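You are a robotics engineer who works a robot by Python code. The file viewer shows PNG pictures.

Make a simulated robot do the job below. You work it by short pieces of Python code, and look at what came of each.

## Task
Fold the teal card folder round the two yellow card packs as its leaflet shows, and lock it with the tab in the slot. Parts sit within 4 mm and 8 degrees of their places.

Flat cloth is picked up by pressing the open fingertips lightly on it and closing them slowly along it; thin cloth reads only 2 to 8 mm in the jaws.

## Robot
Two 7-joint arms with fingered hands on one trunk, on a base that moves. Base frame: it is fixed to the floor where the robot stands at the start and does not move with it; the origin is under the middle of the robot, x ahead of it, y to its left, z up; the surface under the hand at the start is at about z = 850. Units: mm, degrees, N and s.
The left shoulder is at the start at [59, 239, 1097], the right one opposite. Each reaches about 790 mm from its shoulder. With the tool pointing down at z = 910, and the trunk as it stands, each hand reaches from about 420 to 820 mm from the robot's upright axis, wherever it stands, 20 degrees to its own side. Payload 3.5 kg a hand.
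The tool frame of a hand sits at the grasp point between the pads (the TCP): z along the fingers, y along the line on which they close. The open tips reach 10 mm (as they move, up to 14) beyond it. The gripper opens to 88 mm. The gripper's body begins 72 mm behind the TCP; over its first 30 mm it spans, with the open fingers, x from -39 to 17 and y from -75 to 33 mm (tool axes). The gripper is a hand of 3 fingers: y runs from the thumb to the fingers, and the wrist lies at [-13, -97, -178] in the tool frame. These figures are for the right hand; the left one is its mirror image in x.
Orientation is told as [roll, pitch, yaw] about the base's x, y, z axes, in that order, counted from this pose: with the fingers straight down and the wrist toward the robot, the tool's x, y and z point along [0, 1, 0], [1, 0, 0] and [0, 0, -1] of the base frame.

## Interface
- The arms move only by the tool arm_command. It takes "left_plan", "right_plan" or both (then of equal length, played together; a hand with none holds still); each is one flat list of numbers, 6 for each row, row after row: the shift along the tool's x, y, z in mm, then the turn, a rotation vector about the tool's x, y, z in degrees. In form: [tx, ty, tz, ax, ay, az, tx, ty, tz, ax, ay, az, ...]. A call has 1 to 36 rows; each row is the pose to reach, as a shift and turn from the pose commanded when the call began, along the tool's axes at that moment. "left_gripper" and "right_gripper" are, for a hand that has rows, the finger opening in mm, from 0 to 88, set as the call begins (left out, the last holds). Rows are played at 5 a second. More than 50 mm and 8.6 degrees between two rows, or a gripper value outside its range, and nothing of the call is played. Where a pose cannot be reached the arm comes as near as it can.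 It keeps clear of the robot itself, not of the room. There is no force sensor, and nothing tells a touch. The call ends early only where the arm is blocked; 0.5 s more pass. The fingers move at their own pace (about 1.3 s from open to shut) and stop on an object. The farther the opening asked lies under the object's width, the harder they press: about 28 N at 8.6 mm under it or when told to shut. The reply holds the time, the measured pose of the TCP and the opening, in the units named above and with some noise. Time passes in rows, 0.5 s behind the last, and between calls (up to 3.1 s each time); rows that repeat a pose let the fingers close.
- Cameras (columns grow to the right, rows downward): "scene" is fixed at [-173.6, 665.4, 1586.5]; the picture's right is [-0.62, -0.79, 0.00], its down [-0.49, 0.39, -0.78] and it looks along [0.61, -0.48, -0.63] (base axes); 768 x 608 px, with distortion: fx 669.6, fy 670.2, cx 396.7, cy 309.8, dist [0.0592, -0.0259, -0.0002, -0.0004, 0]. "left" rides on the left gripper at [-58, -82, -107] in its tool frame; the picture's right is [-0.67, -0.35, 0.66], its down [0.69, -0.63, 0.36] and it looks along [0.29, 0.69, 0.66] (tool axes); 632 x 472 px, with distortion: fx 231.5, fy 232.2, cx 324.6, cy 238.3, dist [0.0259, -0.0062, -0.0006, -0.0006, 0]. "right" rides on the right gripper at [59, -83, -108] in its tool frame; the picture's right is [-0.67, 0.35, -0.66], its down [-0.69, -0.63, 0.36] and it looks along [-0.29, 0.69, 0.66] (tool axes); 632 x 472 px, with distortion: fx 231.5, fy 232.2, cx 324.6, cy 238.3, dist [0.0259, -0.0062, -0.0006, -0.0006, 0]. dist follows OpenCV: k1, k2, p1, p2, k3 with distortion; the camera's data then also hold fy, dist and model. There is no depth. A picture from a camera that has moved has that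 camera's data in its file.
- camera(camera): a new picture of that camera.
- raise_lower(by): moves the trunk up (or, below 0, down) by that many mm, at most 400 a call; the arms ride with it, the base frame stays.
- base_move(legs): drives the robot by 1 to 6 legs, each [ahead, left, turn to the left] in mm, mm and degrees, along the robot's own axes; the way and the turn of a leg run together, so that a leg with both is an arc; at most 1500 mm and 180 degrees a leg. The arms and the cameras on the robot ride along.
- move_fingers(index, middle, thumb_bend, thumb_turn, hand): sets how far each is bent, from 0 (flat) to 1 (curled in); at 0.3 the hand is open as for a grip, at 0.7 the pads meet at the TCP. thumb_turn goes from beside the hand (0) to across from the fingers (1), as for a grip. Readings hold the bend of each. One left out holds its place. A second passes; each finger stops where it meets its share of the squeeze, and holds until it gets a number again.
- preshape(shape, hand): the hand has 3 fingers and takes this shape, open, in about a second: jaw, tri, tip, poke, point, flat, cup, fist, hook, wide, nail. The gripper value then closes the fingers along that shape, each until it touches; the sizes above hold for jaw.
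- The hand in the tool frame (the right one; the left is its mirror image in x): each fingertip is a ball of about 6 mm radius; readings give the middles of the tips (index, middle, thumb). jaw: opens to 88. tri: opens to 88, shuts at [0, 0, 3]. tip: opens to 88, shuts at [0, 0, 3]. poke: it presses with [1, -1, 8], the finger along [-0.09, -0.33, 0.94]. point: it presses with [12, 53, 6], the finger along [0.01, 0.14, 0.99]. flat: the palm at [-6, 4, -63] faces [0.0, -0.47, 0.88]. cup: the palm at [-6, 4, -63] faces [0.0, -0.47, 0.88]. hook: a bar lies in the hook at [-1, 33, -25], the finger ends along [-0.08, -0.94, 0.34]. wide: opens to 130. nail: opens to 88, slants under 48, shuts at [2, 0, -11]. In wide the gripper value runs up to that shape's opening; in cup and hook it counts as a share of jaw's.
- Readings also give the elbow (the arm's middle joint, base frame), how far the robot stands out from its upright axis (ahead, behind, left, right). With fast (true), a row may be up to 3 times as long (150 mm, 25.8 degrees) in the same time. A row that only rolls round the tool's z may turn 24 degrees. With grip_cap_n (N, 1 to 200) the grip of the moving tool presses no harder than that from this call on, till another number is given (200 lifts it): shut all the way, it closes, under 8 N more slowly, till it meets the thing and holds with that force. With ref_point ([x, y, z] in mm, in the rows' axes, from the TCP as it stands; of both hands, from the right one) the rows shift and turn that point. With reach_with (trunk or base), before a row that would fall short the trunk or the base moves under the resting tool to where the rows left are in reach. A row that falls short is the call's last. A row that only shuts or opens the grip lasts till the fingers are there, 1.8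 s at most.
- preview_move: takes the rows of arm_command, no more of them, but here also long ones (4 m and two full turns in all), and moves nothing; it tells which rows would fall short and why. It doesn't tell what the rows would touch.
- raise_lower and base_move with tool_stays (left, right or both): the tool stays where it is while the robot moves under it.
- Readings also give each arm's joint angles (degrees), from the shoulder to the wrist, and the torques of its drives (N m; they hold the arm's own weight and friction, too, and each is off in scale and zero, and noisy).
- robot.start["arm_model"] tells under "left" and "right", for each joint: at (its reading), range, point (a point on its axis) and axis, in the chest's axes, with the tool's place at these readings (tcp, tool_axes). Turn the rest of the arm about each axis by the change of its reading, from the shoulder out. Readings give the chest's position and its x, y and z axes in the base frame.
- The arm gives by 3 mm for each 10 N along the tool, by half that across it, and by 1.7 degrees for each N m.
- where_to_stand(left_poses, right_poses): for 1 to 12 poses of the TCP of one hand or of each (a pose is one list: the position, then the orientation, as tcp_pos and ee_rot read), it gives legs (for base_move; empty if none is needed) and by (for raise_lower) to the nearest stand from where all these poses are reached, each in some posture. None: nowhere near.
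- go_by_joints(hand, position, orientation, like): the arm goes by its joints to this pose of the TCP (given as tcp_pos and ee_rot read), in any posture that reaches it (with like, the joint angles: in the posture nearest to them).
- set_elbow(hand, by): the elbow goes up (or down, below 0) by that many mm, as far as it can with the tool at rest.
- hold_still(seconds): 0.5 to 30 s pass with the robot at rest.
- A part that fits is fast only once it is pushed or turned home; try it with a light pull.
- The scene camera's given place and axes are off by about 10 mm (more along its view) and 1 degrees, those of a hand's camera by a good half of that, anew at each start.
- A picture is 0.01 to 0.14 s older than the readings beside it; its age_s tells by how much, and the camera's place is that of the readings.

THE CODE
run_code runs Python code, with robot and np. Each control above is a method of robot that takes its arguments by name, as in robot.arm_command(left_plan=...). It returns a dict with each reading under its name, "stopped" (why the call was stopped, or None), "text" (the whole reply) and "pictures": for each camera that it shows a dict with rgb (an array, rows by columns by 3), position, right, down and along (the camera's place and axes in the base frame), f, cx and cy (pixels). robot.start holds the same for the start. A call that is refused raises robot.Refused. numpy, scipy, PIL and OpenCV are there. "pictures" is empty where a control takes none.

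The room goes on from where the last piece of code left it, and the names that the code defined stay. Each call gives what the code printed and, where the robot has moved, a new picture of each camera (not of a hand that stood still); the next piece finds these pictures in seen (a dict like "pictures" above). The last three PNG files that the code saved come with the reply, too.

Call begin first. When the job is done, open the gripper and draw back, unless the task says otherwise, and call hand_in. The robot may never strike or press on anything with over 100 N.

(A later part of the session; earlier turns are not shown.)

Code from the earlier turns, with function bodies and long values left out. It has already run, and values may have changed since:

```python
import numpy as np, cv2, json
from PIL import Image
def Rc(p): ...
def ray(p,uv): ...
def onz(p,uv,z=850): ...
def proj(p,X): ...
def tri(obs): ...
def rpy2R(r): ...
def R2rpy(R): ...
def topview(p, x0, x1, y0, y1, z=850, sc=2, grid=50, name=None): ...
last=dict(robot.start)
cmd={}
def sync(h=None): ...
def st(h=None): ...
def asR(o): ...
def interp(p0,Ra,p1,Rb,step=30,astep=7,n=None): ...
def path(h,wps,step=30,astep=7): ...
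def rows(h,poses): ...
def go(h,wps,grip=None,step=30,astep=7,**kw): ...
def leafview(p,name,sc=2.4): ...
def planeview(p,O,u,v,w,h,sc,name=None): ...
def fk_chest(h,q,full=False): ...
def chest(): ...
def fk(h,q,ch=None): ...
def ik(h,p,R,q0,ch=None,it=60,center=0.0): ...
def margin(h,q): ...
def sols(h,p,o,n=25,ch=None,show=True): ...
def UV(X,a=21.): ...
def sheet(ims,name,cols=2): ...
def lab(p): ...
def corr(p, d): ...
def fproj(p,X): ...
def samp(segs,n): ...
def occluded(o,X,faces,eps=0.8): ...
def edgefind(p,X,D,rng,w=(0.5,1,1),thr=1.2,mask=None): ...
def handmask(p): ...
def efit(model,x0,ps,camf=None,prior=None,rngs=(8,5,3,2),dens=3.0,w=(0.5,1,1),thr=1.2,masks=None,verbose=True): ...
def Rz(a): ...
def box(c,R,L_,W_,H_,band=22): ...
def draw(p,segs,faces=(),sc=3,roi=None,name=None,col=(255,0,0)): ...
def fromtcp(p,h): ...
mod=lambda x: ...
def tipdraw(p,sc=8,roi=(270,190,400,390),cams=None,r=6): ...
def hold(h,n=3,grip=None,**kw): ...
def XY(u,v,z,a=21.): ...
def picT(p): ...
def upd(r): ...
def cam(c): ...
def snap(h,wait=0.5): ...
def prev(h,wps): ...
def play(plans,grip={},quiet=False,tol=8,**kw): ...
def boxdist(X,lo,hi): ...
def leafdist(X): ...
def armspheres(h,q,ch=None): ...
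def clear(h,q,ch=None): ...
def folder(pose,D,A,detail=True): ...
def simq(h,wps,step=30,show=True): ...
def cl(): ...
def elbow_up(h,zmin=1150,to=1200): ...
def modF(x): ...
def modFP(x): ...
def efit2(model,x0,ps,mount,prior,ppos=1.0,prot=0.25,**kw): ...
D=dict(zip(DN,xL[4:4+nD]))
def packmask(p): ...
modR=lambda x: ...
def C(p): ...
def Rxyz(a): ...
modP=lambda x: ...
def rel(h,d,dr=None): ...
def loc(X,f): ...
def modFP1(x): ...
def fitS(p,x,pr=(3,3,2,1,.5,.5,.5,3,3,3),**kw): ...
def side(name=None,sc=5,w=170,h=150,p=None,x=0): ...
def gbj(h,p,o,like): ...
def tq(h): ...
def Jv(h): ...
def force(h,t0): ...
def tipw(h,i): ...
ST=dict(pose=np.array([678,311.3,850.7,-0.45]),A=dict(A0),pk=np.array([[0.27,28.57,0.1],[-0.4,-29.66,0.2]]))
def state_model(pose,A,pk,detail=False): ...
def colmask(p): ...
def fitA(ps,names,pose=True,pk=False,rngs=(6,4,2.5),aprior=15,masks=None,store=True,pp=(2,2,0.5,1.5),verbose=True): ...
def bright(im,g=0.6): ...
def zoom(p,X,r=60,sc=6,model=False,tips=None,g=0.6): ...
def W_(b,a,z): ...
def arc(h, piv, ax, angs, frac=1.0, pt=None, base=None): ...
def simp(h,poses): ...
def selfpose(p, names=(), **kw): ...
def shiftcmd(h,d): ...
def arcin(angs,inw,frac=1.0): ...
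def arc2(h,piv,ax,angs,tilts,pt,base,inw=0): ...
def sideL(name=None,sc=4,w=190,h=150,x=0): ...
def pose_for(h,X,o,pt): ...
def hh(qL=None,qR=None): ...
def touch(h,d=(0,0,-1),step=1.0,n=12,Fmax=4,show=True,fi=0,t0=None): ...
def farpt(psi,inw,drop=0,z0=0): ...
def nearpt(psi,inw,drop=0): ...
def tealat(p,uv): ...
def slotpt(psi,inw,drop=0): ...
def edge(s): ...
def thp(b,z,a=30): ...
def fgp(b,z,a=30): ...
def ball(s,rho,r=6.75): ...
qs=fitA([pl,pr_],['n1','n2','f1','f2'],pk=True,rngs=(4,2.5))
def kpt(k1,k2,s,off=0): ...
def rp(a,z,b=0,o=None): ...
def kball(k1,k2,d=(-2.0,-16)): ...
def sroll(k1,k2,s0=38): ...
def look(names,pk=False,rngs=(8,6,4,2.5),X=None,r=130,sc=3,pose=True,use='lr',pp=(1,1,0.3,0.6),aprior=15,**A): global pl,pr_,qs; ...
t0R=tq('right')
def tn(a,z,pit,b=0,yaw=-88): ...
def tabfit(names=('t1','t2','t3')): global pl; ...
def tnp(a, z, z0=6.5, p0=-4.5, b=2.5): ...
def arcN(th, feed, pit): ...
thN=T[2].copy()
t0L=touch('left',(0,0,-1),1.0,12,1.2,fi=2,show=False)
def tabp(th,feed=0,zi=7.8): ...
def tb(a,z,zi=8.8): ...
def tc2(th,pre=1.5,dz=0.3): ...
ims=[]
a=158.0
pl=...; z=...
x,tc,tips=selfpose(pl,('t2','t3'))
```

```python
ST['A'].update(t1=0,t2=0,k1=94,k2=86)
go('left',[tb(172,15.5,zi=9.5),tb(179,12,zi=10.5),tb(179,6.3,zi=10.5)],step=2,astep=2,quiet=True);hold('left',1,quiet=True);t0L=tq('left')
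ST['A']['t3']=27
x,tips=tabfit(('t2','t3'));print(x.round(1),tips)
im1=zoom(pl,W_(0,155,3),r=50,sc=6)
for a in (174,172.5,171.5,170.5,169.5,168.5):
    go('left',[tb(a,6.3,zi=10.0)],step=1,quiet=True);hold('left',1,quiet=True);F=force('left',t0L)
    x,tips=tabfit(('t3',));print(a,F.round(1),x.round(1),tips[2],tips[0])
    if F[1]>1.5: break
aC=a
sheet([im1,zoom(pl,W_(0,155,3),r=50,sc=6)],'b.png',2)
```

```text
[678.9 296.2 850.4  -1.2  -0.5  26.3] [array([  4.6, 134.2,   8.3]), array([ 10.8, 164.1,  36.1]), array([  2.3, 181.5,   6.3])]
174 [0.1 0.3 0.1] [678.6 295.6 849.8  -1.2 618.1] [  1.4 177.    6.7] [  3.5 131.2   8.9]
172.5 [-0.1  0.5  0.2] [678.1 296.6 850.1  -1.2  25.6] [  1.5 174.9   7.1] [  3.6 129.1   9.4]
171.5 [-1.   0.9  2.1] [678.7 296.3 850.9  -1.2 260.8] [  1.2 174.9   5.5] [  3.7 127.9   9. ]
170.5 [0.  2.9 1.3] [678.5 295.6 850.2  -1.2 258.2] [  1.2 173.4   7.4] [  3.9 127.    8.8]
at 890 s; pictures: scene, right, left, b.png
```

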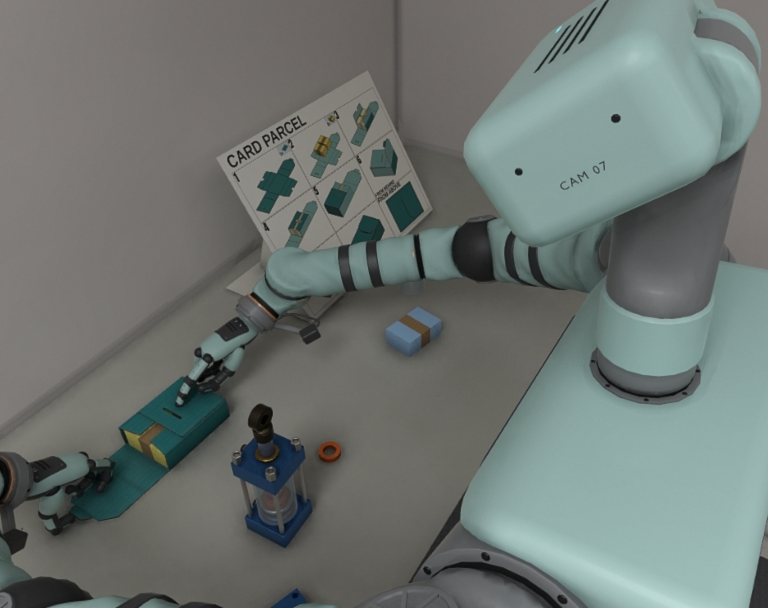

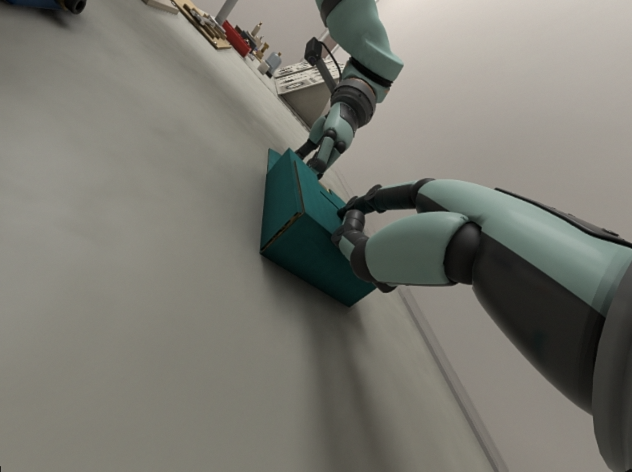

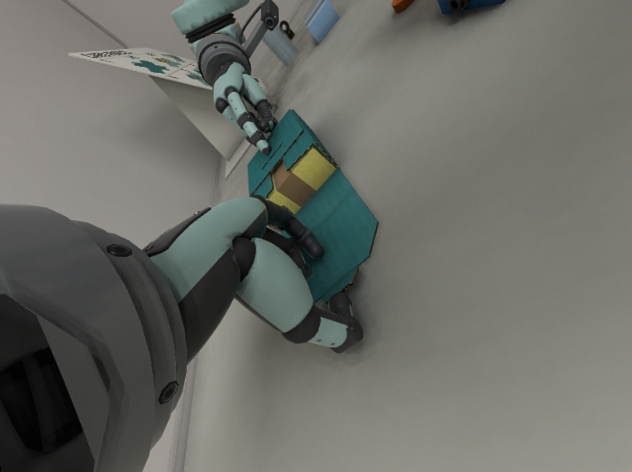

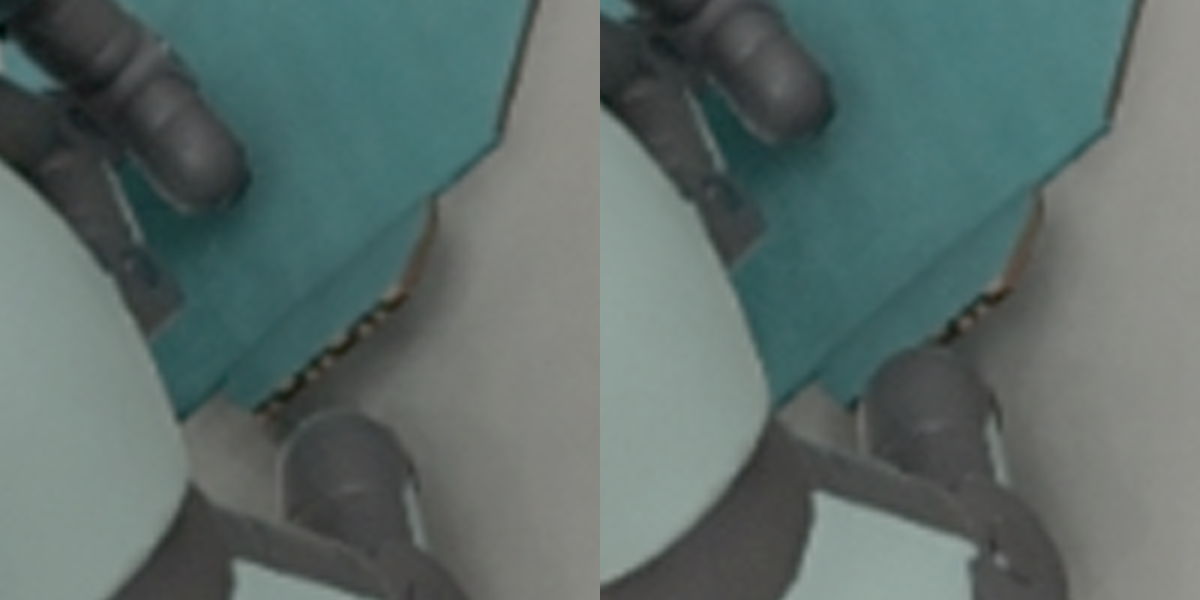

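```python
def tipc(th): 
    t=np.radians(th);return np.array([13.4*np.cos(t)+1.1*np.sin(t),13.4*np.sin(t)-1.1*np.cos(t)])
c0=np.array([170.4,6.3])-tipc(26)
def tc3(th,ro=0,zi=9.8):
    c=c0+tipc(th)+ro*np.array([np.cos(np.radians(th)),np.sin(np.radians(th))]);return tb(c[0],c[1],zi)
ims=[];ro=0
for th_ in (34,42,50,58,66,74,82,90):
    go('left',[tc3(th_,ro)],step=1,astep=1.5,quiet=True);hold('left',1,quiet=True);F=force('left',t0L)
    pl=snap('left',0)
    Fr=F[1]*np.cos(np.radians(th_))+F[2]*np.sin(np.radians(th_))
    print(th_,round(ro,1),F.round(1),round(Fr,1),loc(tipw('left',2),ST['pose']).round(1),last['left_fingertips'][2])
    ims.append(zoom(pl,W_(0,155,3),r=50,sc=4))
    if F[1]>6.5 or F[1]<0.5: break
    if Fr>5: ro+=0.4
    if Fr<1.2: ro-=0.4
sheet(ims,'b.png',4)
```

```text
34 0 [-0.   2.2 -0.1] 1.7 [  1.4 169.7   8.5] [-0.9, -23.7, -13.0]
42 0 [-0.7  1.6  1. ] 1.9 [  2.1 169.4   8. ] [-0.3, -23.9, -11.1]
50 0 [-0.1  2.9  1.5] 3.0 [ -1.4 166.6  11.4] [-2.5, -22.9, -12.5]
58 0 [-0.6  1.9  0.4] 1.4 [  1.1 166.2   9.8] [-0.9, -23.7, -10.7]
66 0 [0.1 1.8 0.3] 1.0 [  0.5 163.8  13.8] [-0.9, -24.0, -12.6]
74 -0.4 [-0.2  1.5  0.5] 0.9 [ -1.5 162.9  14. ] [-1.9, -24.6, -11.8]
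82 -0.8 [-0.2  0.7 -0.1] -0.0 [ -2.2 159.8  14.4] [-2.1, -23.9, -11.7]
90 -1.2 [-0.3  1.2  0.6] 0.6 [ -2.3 159.2  13.8] [-2.1, -23.9, -11.7]
at 901 s; pictures: scene, left, b.png
```

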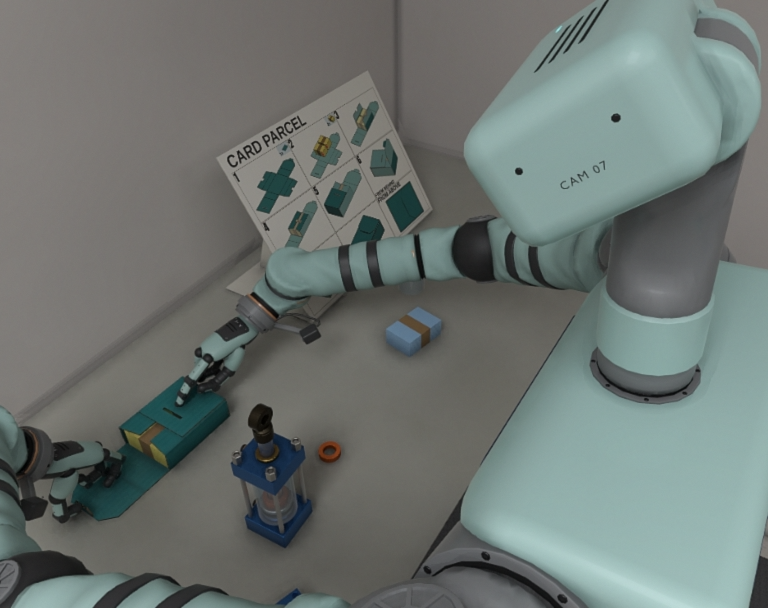

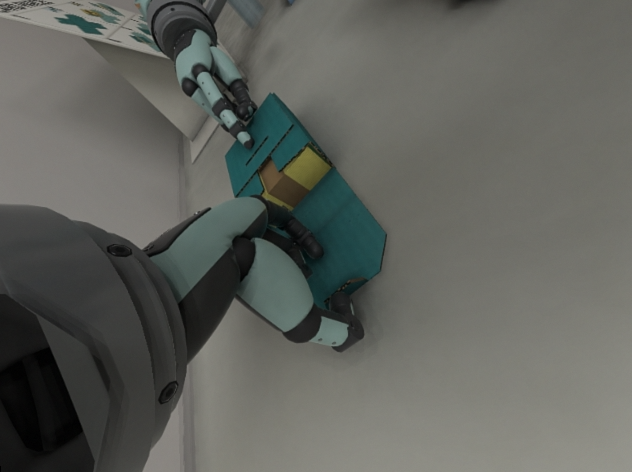

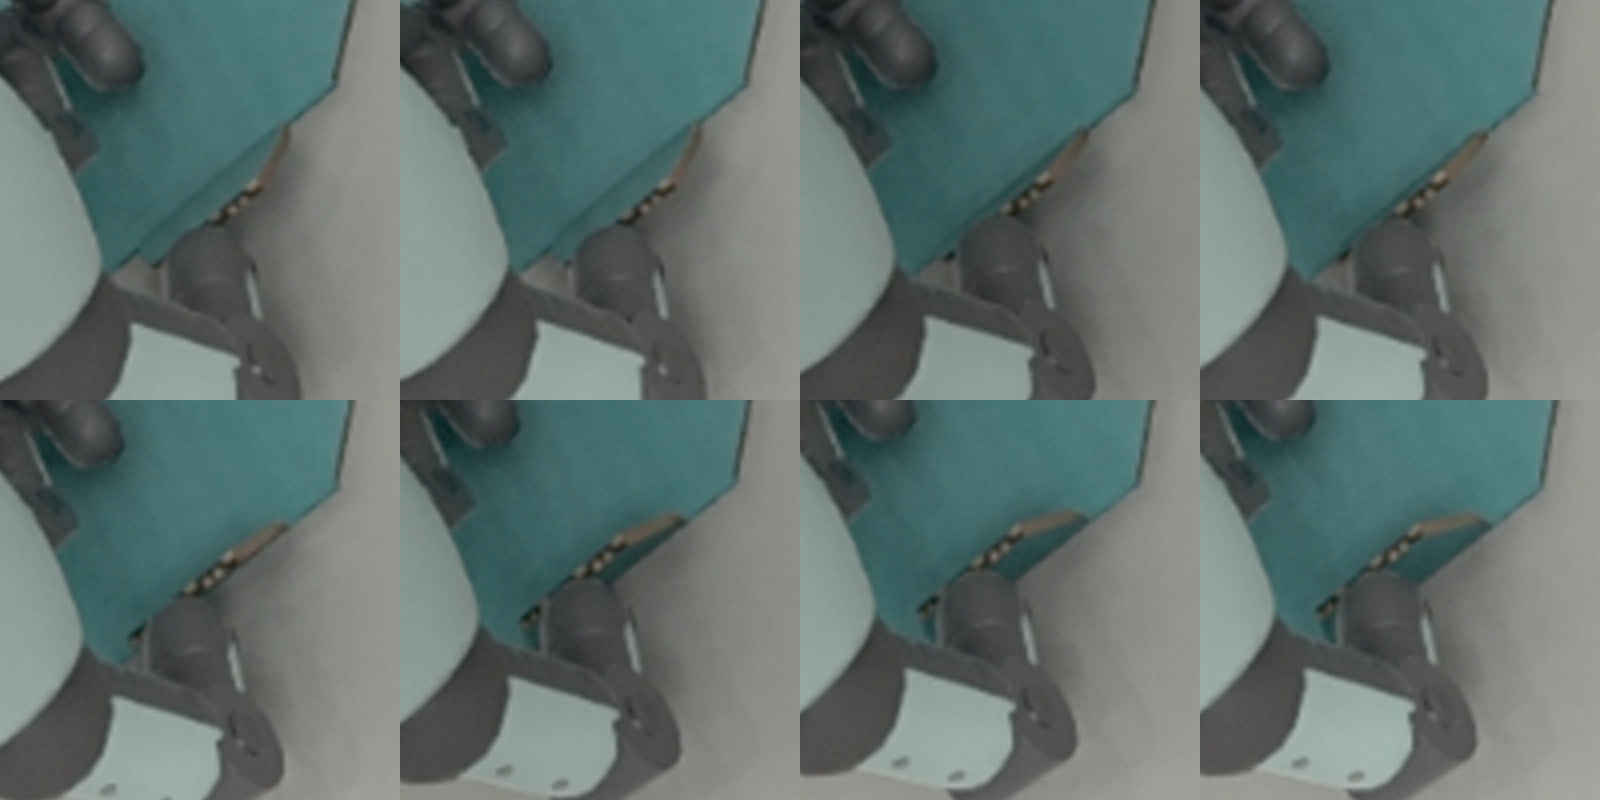

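```python
def tabang(p,t0,name=None,lid=('t1','t2'),sc=8):
    # angle of the tab from the light (cut) edge of its tip, seen by one camera
    ST['A']['t3']=t0
    x,tc,tips=selfpose(p,lid)
    A=dict(ST['A']);A.update(zip(lid,x[4:]));q=C(p)
    im=p['rgb'].astype(float);sc_=im[...,0]-im[...,1]*0.75   # brown edge against teal
    best=[]
    for t in np.arange(t0-40,t0+41,1.0):
        A['t3']=t;_,_,fr=folder(x[:4],D,A,False);o,d,l=fr['t3'];n=np.cross(d,l)
        n=n*np.sign(n@np.cross(fr['t2'][1],fr['t2'][2]))*0+n
        pts=[o+d*s+l*w for s,w in[(13.4,w) for w in np.linspace(-11,11,12)]+[(s,-(16.3-(s-5.3)/8.1*5.2)) for s in np.linspace(6,13,8)]]
        uv=fproj(q,np.array(pts));best.append((t,uv))
    return x,tips,best
x,tips,best=tabang(pl,95,lid=())
print(x.round(1),tips)
u,v=fproj(C(pl),W_(0,153,5))[0];u=int(u);v=int(v);r=45;sc=10
im=cv2.resize(bright(pl['rgb'],0.6)[v-r:v+r,u-r:u+r],None,fx=sc,fy=sc,interpolation=cv2.INTER_CUBIC)
for (t,uv) in best:
    if t in(75,95,115):
        for a_,b_ in uv: cv2.circle(im,(int((a_-(u-r)+.5)*sc),int((b_-(v-r)+.5)*sc)),2,{75:(255,255,0),95:(255,0,0),115:(0,0,255)}[t],-1)
Image.fromarray(im).save('b.png')
```

```text
[678.3 297.5 850.7  -1.4] [array([  2.8, 115.8,   8.6]), array([ 10.1, 138.9,  40.1]), array([ -0.8, 162. ,  13.7])]
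at 901 s; pictures: b.png
```

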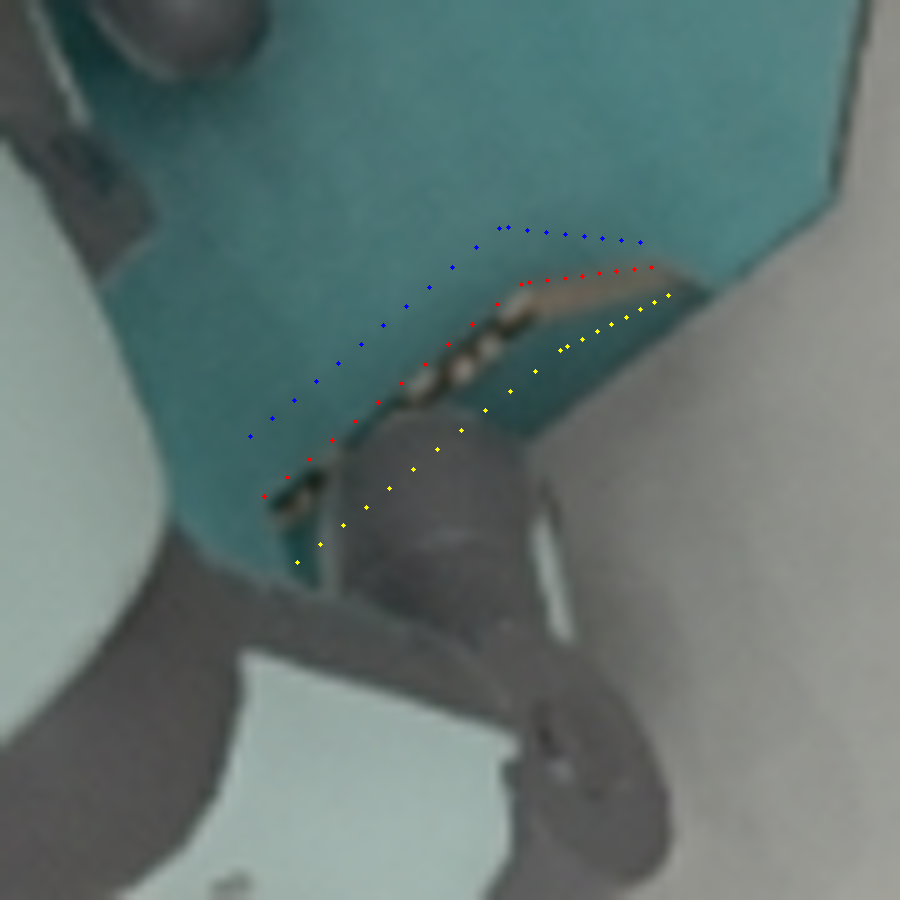

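```python
def showtab(p,ts,lid=(),name='b.png'):
    x,tips,best=tabang(p,ts[1],lid=lid)
    A=dict(ST['A']);A.update(zip(lid,x[4:]));_,_,fr=folder(x[:4],D,A,False)
    u,v=fproj(C(p),fr['t3'][0]+[0,0,4])[0];r=45;sc=10;u=int(np.clip(u,r,632-r));v=int(np.clip(v,r,472-r))
    im=cv2.resize(bright(p['rgb'],0.6)[v-r:v+r,u-r:u+r],None,fx=sc,fy=sc,interpolation=cv2.INTER_CUBIC)
    for (t,uv) in best:
        if t in ts:
            for a_,b_ in uv: cv2.circle(im,(int((a_-(u-r)+.5)*sc),int((b_-(v-r)+.5)*sc)),2,[(255,255,0),(255,0,0),(0,0,255)][list(ts).index(t)],-1)
    print(x.round(1),tips);Image.fromarray(im).save(name)
c=loc(cmd['left'][0]+cmd['left'][1]@thN,ST['pose']);print(c)
go('left',[tb(c[1]-3.5,c[2]+0.8,zi=10)],step=0.7,quiet=True);hold('left',3,quiet=True);print(force('left',t0L).round(1))
pl=snap('left',0);showtab(pl,(100,110,120))
```

```text
[  2.         158.97395152  13.61450008]
[-0.3  1.2 -0.1]
[678.3 295.1 851.   -1.2] [array([  3.5, 112.2,   9. ]), array([ 10.7, 135. ,  40.7]), array([ -0.1, 158.4,  14.5])]
at 903 s; pictures: scene, right, left, b.png
```

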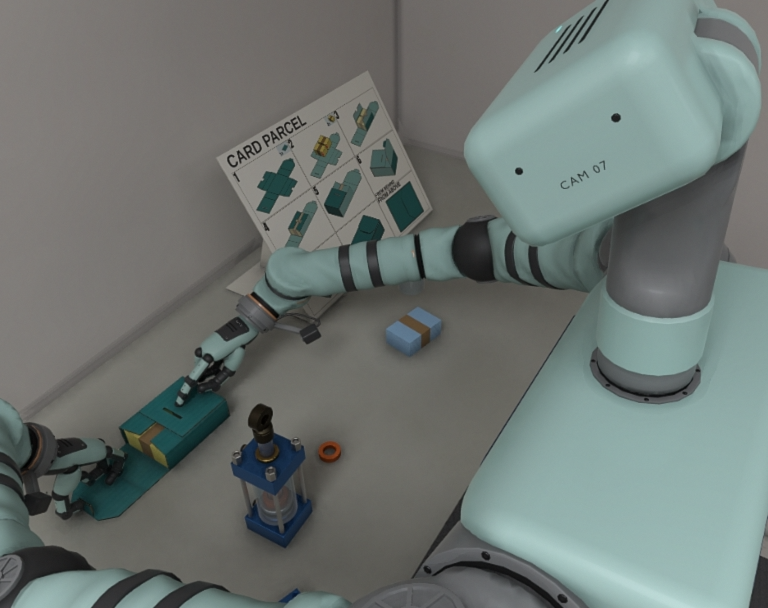

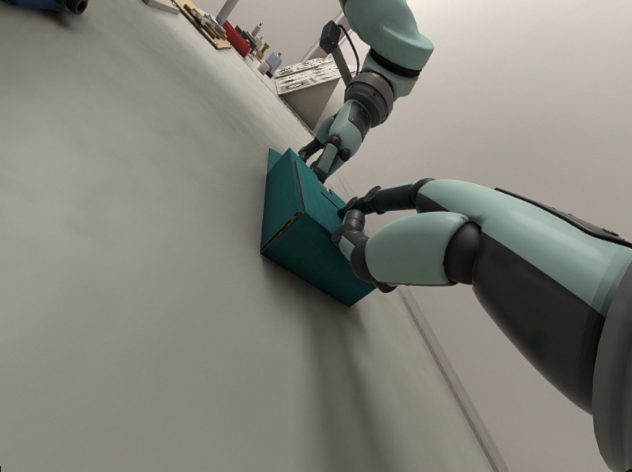

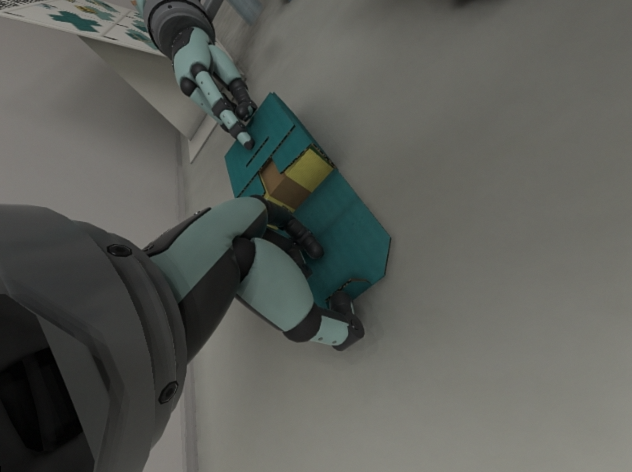

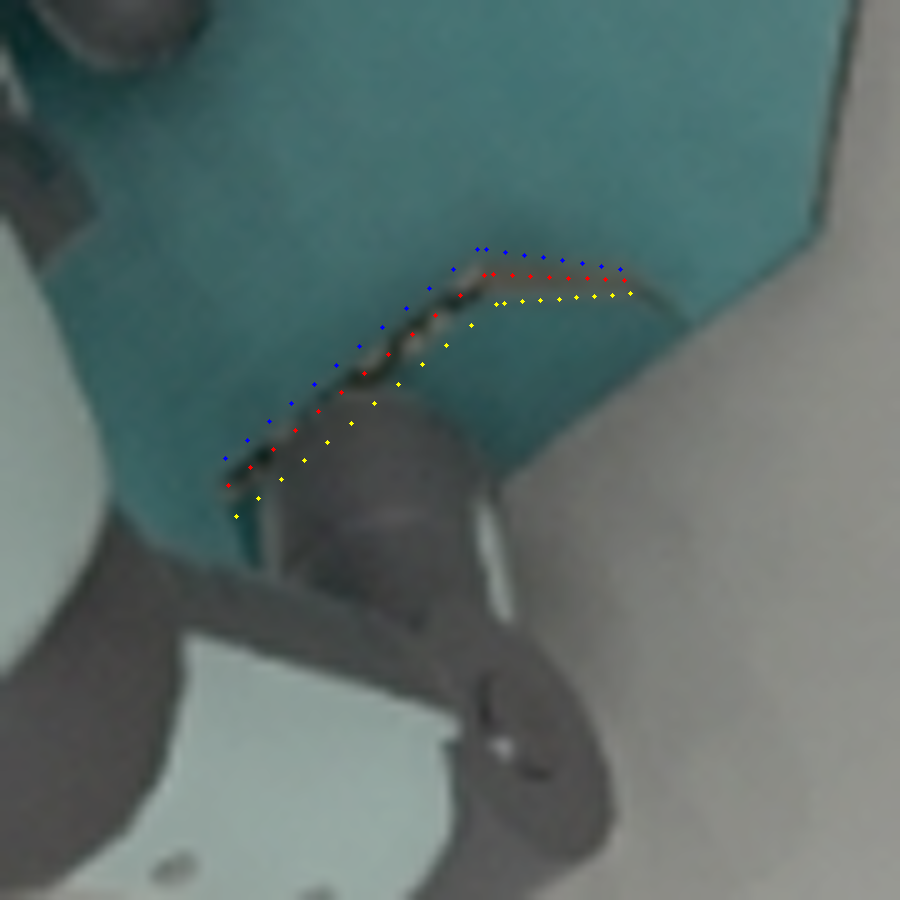

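```python
go('left',[tb(170,14.5,zi=10.5),tb(174,16,zi=14)],step=2.5,quiet=True);hold('left',2,quiet=True)
pl=snap('left',0);showtab(pl,(75,85,95))
```

```text
[679.5 296.6 848.8  -1.3] [array([  2.9, 130.2,  12.9]), array([ 10.1, 154.5,  43.5]), array([ -0.4, 176.5,  17. ])]
at 906 s; pictures: scene, right, left, b.png
```

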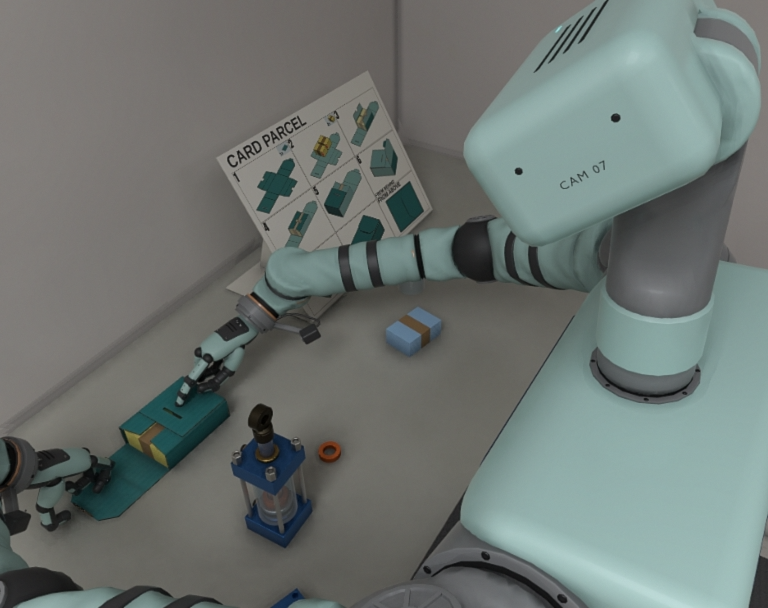

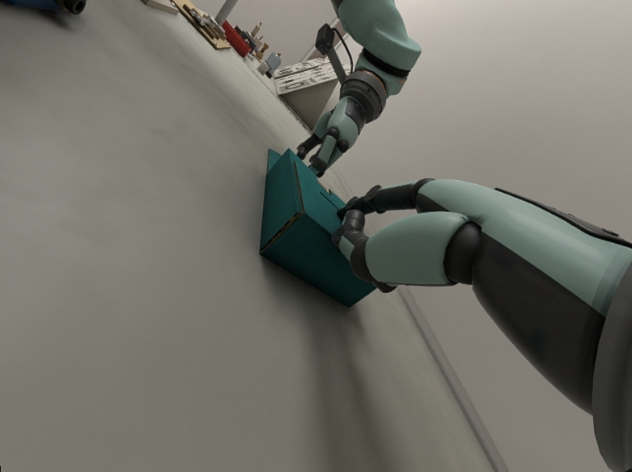

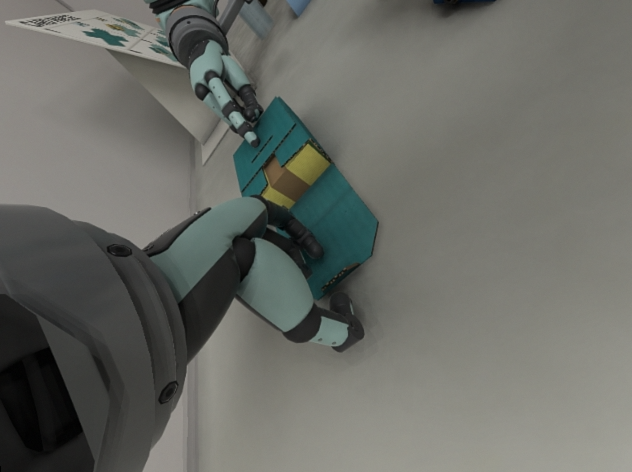

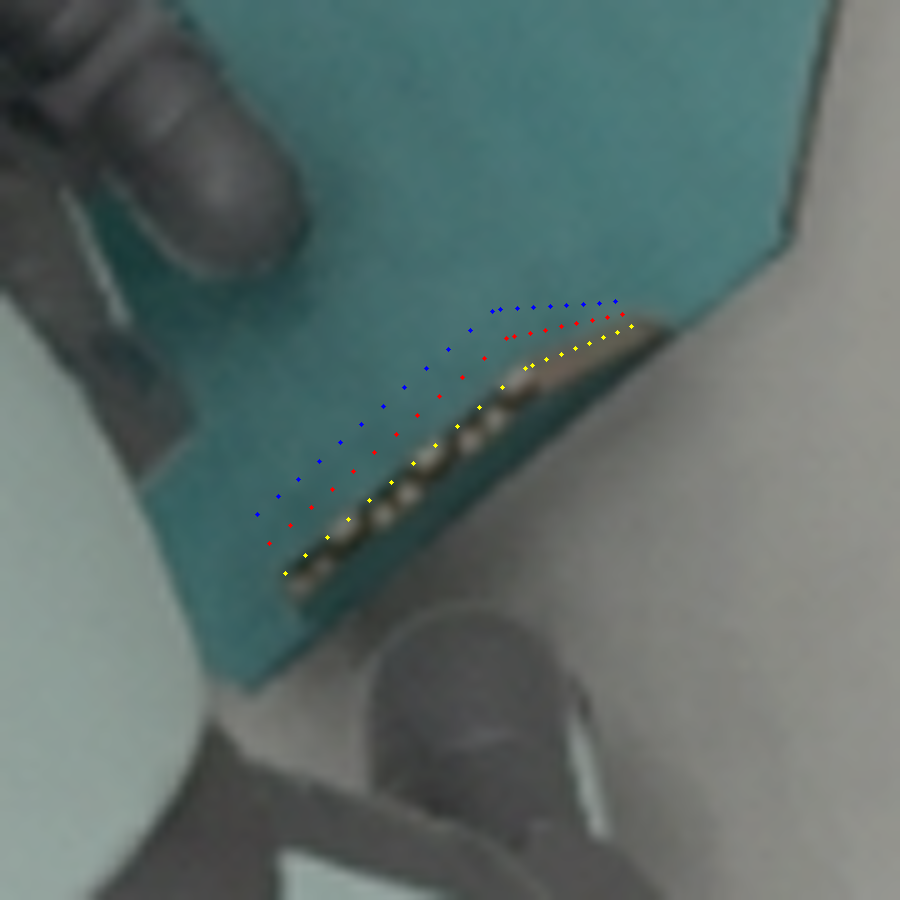

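```python
go('left',[tb(166,13.8,zi=10.5),tb(c[1]-3.9,c[2]+0.8,zi=10)],step=1.5,quiet=True)
upd(robot.hold_still(seconds=12));print(force('left',t0L).round(1))
pl=snap('left',0);showtab(pl,(105,115,125),name='a.png')
go('left',[tb(170,14.5,zi=10.5),tb(174,16,zi=14)],step=2.5,quiet=True);hold('left',2,quiet=True)
pl=snap('left',0);showtab(pl,(75,85,95))
```

```text
[0.2 0.6 0.7]
[679.  297.2 848.6  -1.3] [array([  2.8, 111. ,   8. ]), array([ 10. , 135.1,  40.6]), array([ -1.5, 158.7,  14.6])]
[678.7 295.  849.6  -1.1] [array([  2.6, 129.5,  12.2]), array([  9.9, 155.1,  43.5]), array([  0.2, 177.6,  17. ])]
at 924 s; pictures: scene, right, a.png, b.png
```

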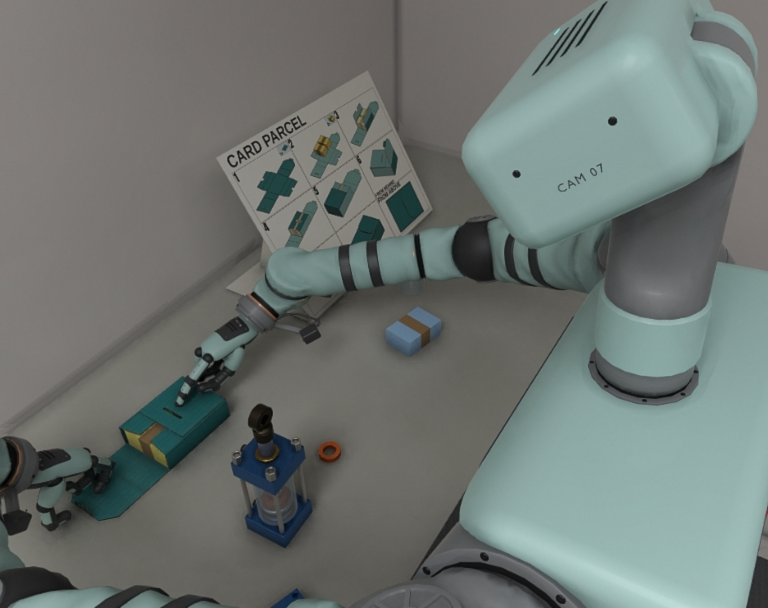

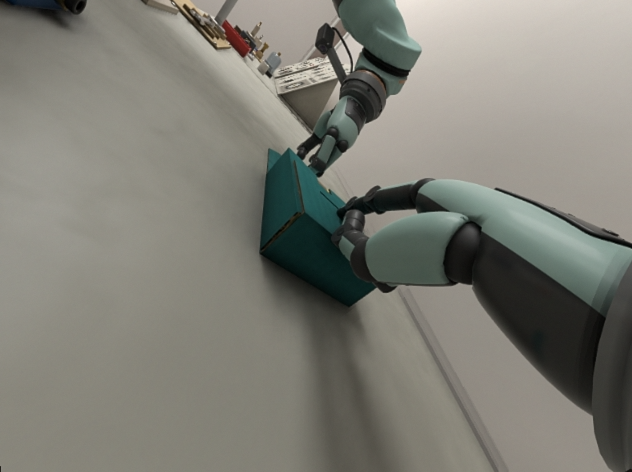

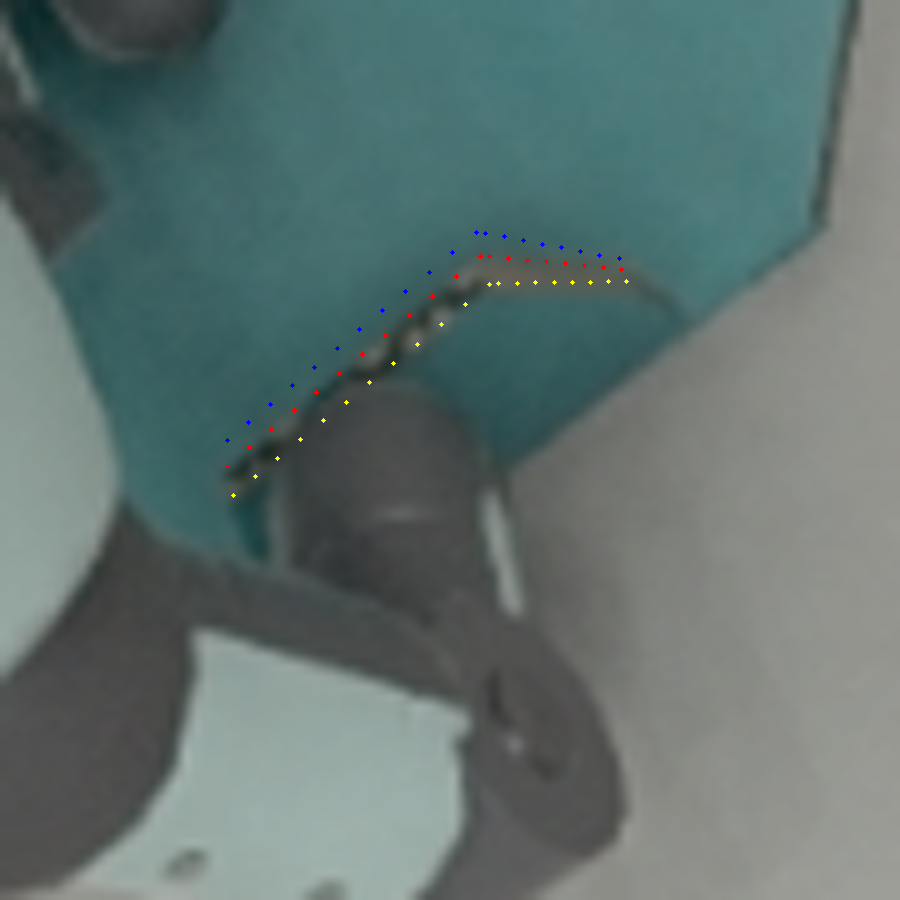

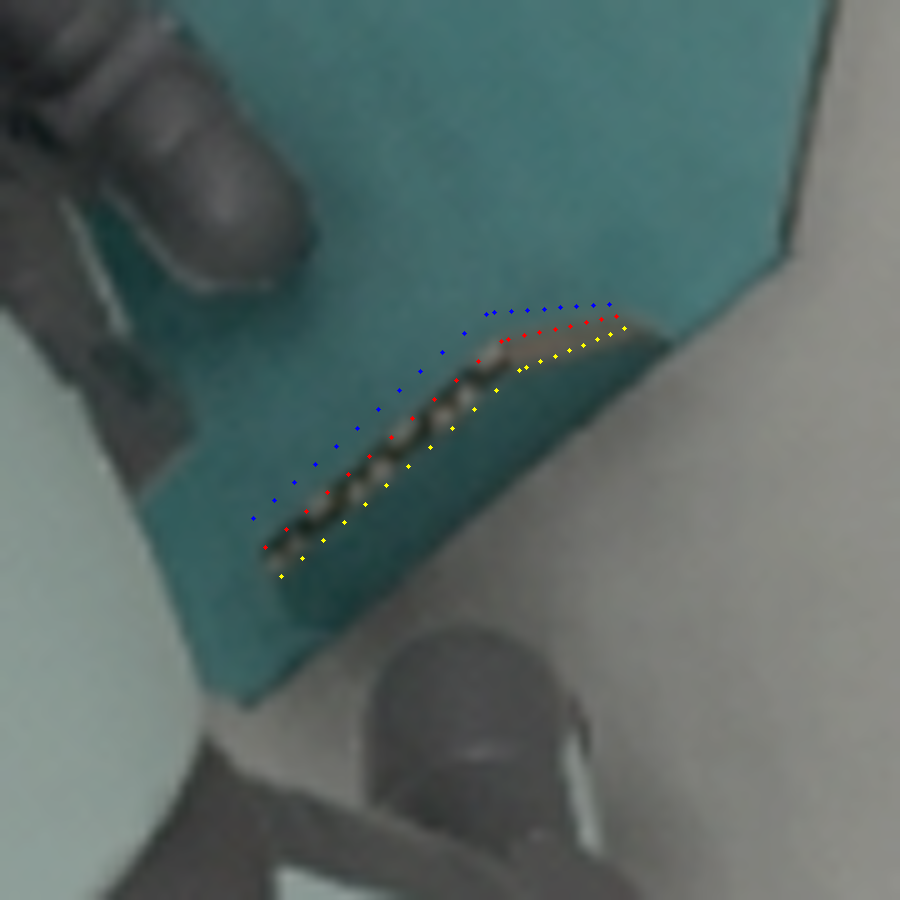

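```python
ST['A']['t3']=86
T=np.array(last['left_fingertips']);mid=np.array([-0.5,0,-11.3])
def pn(a,z,pit,b=1.5): return pose_for('left',W_(b,a,z),[0,pit,-89],mid)
go('left',[pn(152,10.5,-2)],step=3,quiet=True)
hold('left',4,grip=14,grip_cap_n=6,quiet=True)
x,tips=tabfit(());print(x.round(1),tips,last['left_fingertips'])
ca=(tips[0][1]+tips[2][1])/2;cz=(tips[0][2]+tips[2][2])/2
print(ca,cz)
sheet([zoom(pl,W_(0,155,3),r=50,sc=8)],'b.png',1)
```

```text
[678.6 295.8 848.8  -1.2] [array([  0.6, 143.1,   9.7]), array([  9.9, 160.2,  37.2]), array([ -0.4, 170.1,   9.7])] [[-2.2, 12.3, -10.8], [7.6, -3.7, -38.8], [-2.3, -14.7, -11.6]]
156.6 9.7
at 926 s; pictures: scene, right, left, b.png
```

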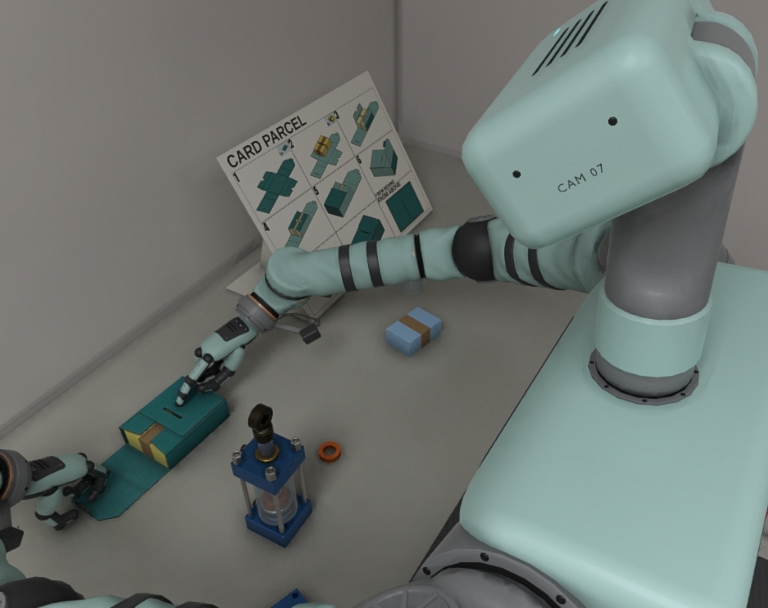

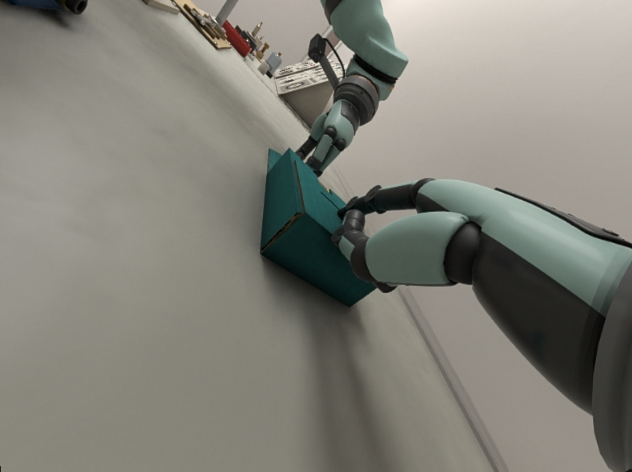

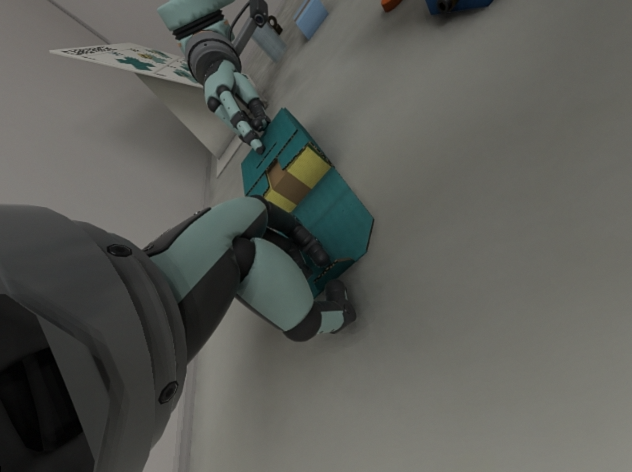

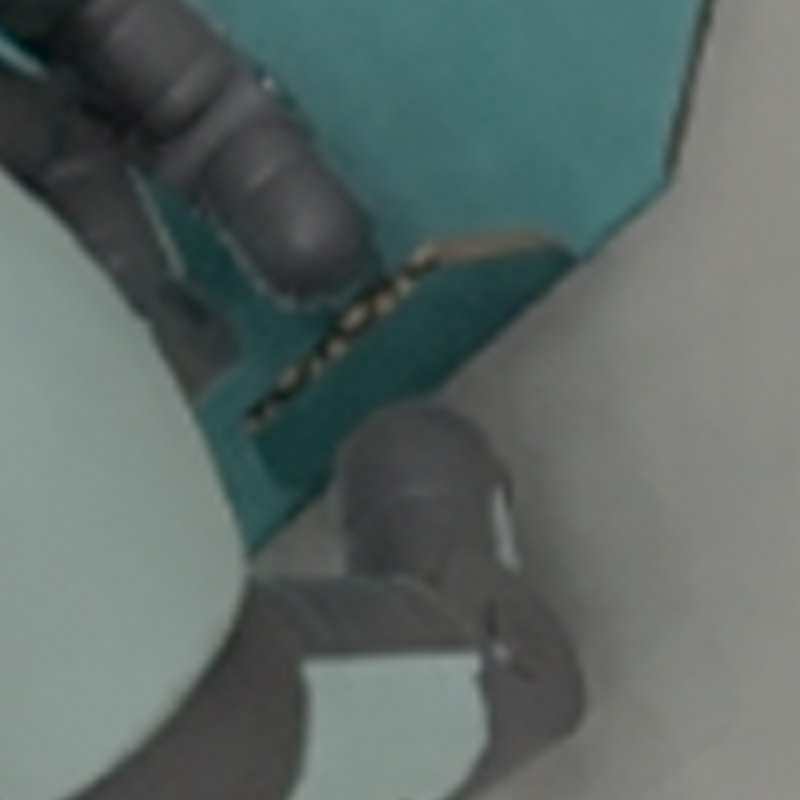

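```python
go('left',[pn(151.2,10.2,-2)],quiet=True)
hold('left',6,grip=0,grip_cap_n=6)
print(last['left_fingertips'],force('left',t0L).round(1))
def tpt(t1,t2,s,off=0):
    a1,a2=np.radians([t1,t1+t2])
    # point s along the lid, off outward from its inner face
    return 57.5+38.5*np.cos(a1)+s*np.cos(a2)+off*np.sin(a2),38.5*np.sin(a1)+s*np.sin(a2)-off*np.cos(a2)
def pinchpose(t1,t2,pit):
    # nail point stays 2.5 mm up the tab; it lies 7.5 mm under the ball middles
    n=np.array(tpt(t1,t2,57.75,-2.7))+[151.2-153.75,0]
    g=np.radians(pit+2);cc=n+7.5*np.array([-np.sin(g),np.cos(g)])
    return pn(cc[0],cc[1],pit)
go('left',[pinchpose(3,1.5,0),pinchpose(7,4,4)],step=2.5,astep=2)
look(['t1','t2'],rngs=(8,6,4,2.5),X=W_(0,110,15),r=130,sc=3,pose=False,t1=7,t2=4)
print(last['left_fingertips'],force('left',t0L).round(1))
```

```text
l [684.2, 448.9, 849.3] [0.1, -1.7, -89.2] err [-1.5 -1.  -0.5] [ 0.3 -0.1 -0.2] gap 0.0 j [ 70  32 -63  40 137 -79 -60] elb [421.0, 621.0, 1097.0]
[[-3.0, 2.7, -10.5], [7.1, -3.7, -47.7], [-1.7, -8.6, -12.0]] [-0.9 -0.2  0.6]
l [684.4, 446.5, 864.7] [-0.2, 4.2, -89.1] err [-1.3 -2.  -0.8] [ 0.2  0.2 -0.1] gap 0.0 j [ 73  33 -66  45 133 -79 -52] elb [429.0, 621.0, 1111.0]
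n [175, 121] med|r| 0.184 inl 0.82
pose [680.8 299.2 850.9  -1.1] {'t1': 7.3, 't2': 4.2} pk  dv [[1.3, 2.1, -1.8], [0.6, 0.1, 4.5]]
[[-4.5, 2.9, -11.3], [7.2, -1.8, -49.3], [-1.7, -8.6, -12.0]] [ 0.9  1.6 -0.5]
at 931 s; pictures: scene, left, b.png
```

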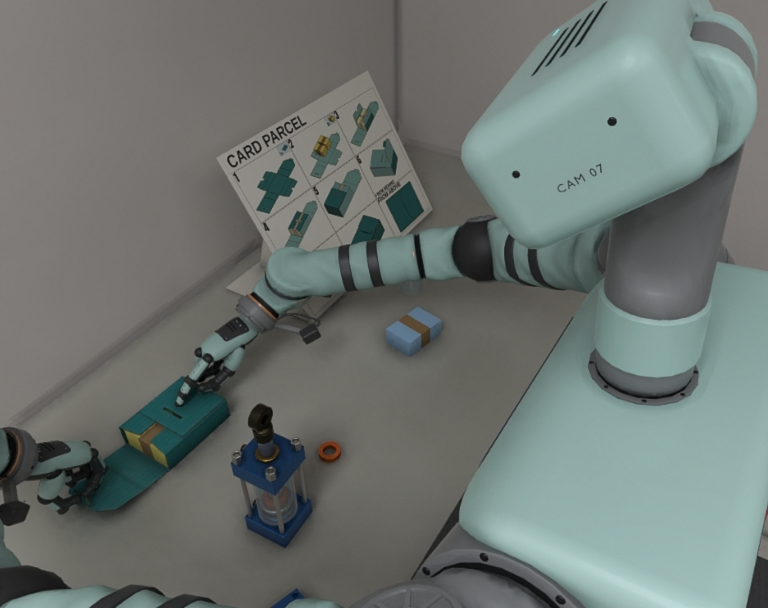

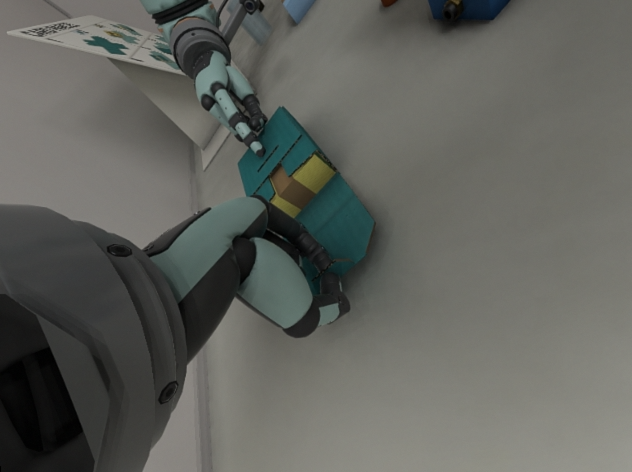

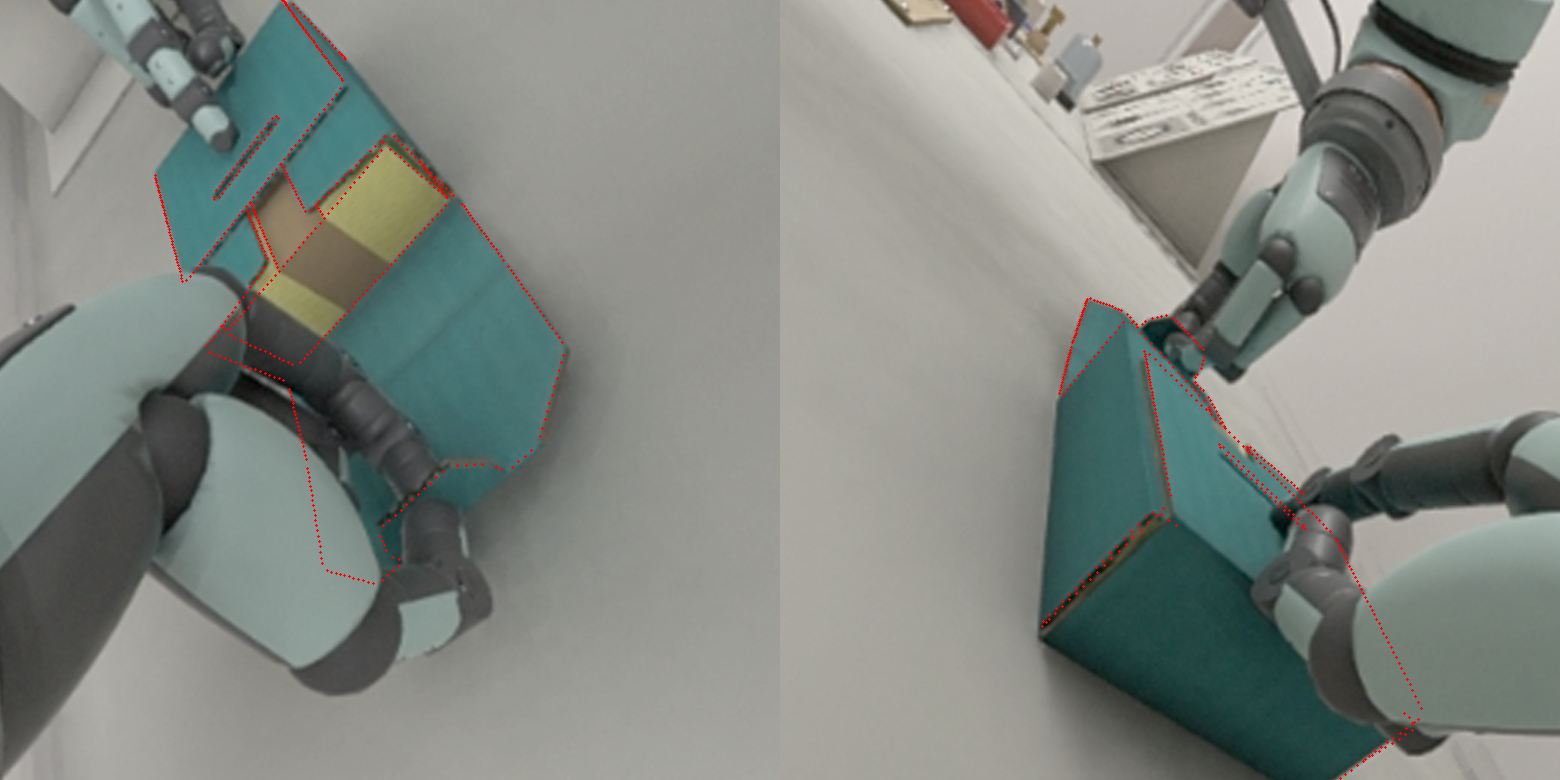

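```python
plan=[(11,6,10),(16,8,17),(21,10,24),(27,11,30),(34,12,36)]
print([(q,c) for q,e,c in simp('left',[pinchpose(*x) for x in plan])][-2:])
go('left',[pinchpose(*x) for x in plan],step=4,astep=3)
print(last['left_fingertips'],force('left',t0L).round(1),hh())
upd(robot.hold_still(seconds=8))
look(['t1','t2','t3'],rngs=(8,6,4,2.5),X=W_(0,90,25),r=150,sc=3,pose=False,t1=34,t2=12,t3=82)
```

```text
[([86, 26, -81, 43, 124, -89, -30], ('rods', 112)), ([89, 22, -83, 40, 124, -93, -27], ('cyltop', 115))]
l [685.7, 425.0, 911.2] [-0.2, 36.0, -89.4] err [ 0.7 -1.2 -1.4] [-0.   0.2 -0.3] gap 0.0 j [ 88  22 -82  41 122 -94 -25] elb [450.0, 541.0, 1163.0]
[[-4.5, 2.9, -11.3], [7.2, -1.8, -49.3], [-2.7, -8.1, -10.2]] [-0.2 -0.5 -1.4] (98, 6, 6)
n [160, 128] med|r| 0.201 inl 0.84
pose [680.8 299.2 850.9  -1.1] {'t1': 36.6, 't2': 8.1, 't3': 90.6} pk  dv [[-0.9, 2.3, -0.4], [1.0, 0.6, -0.4]]
at 944 s; pictures: scene, left, b.png
```

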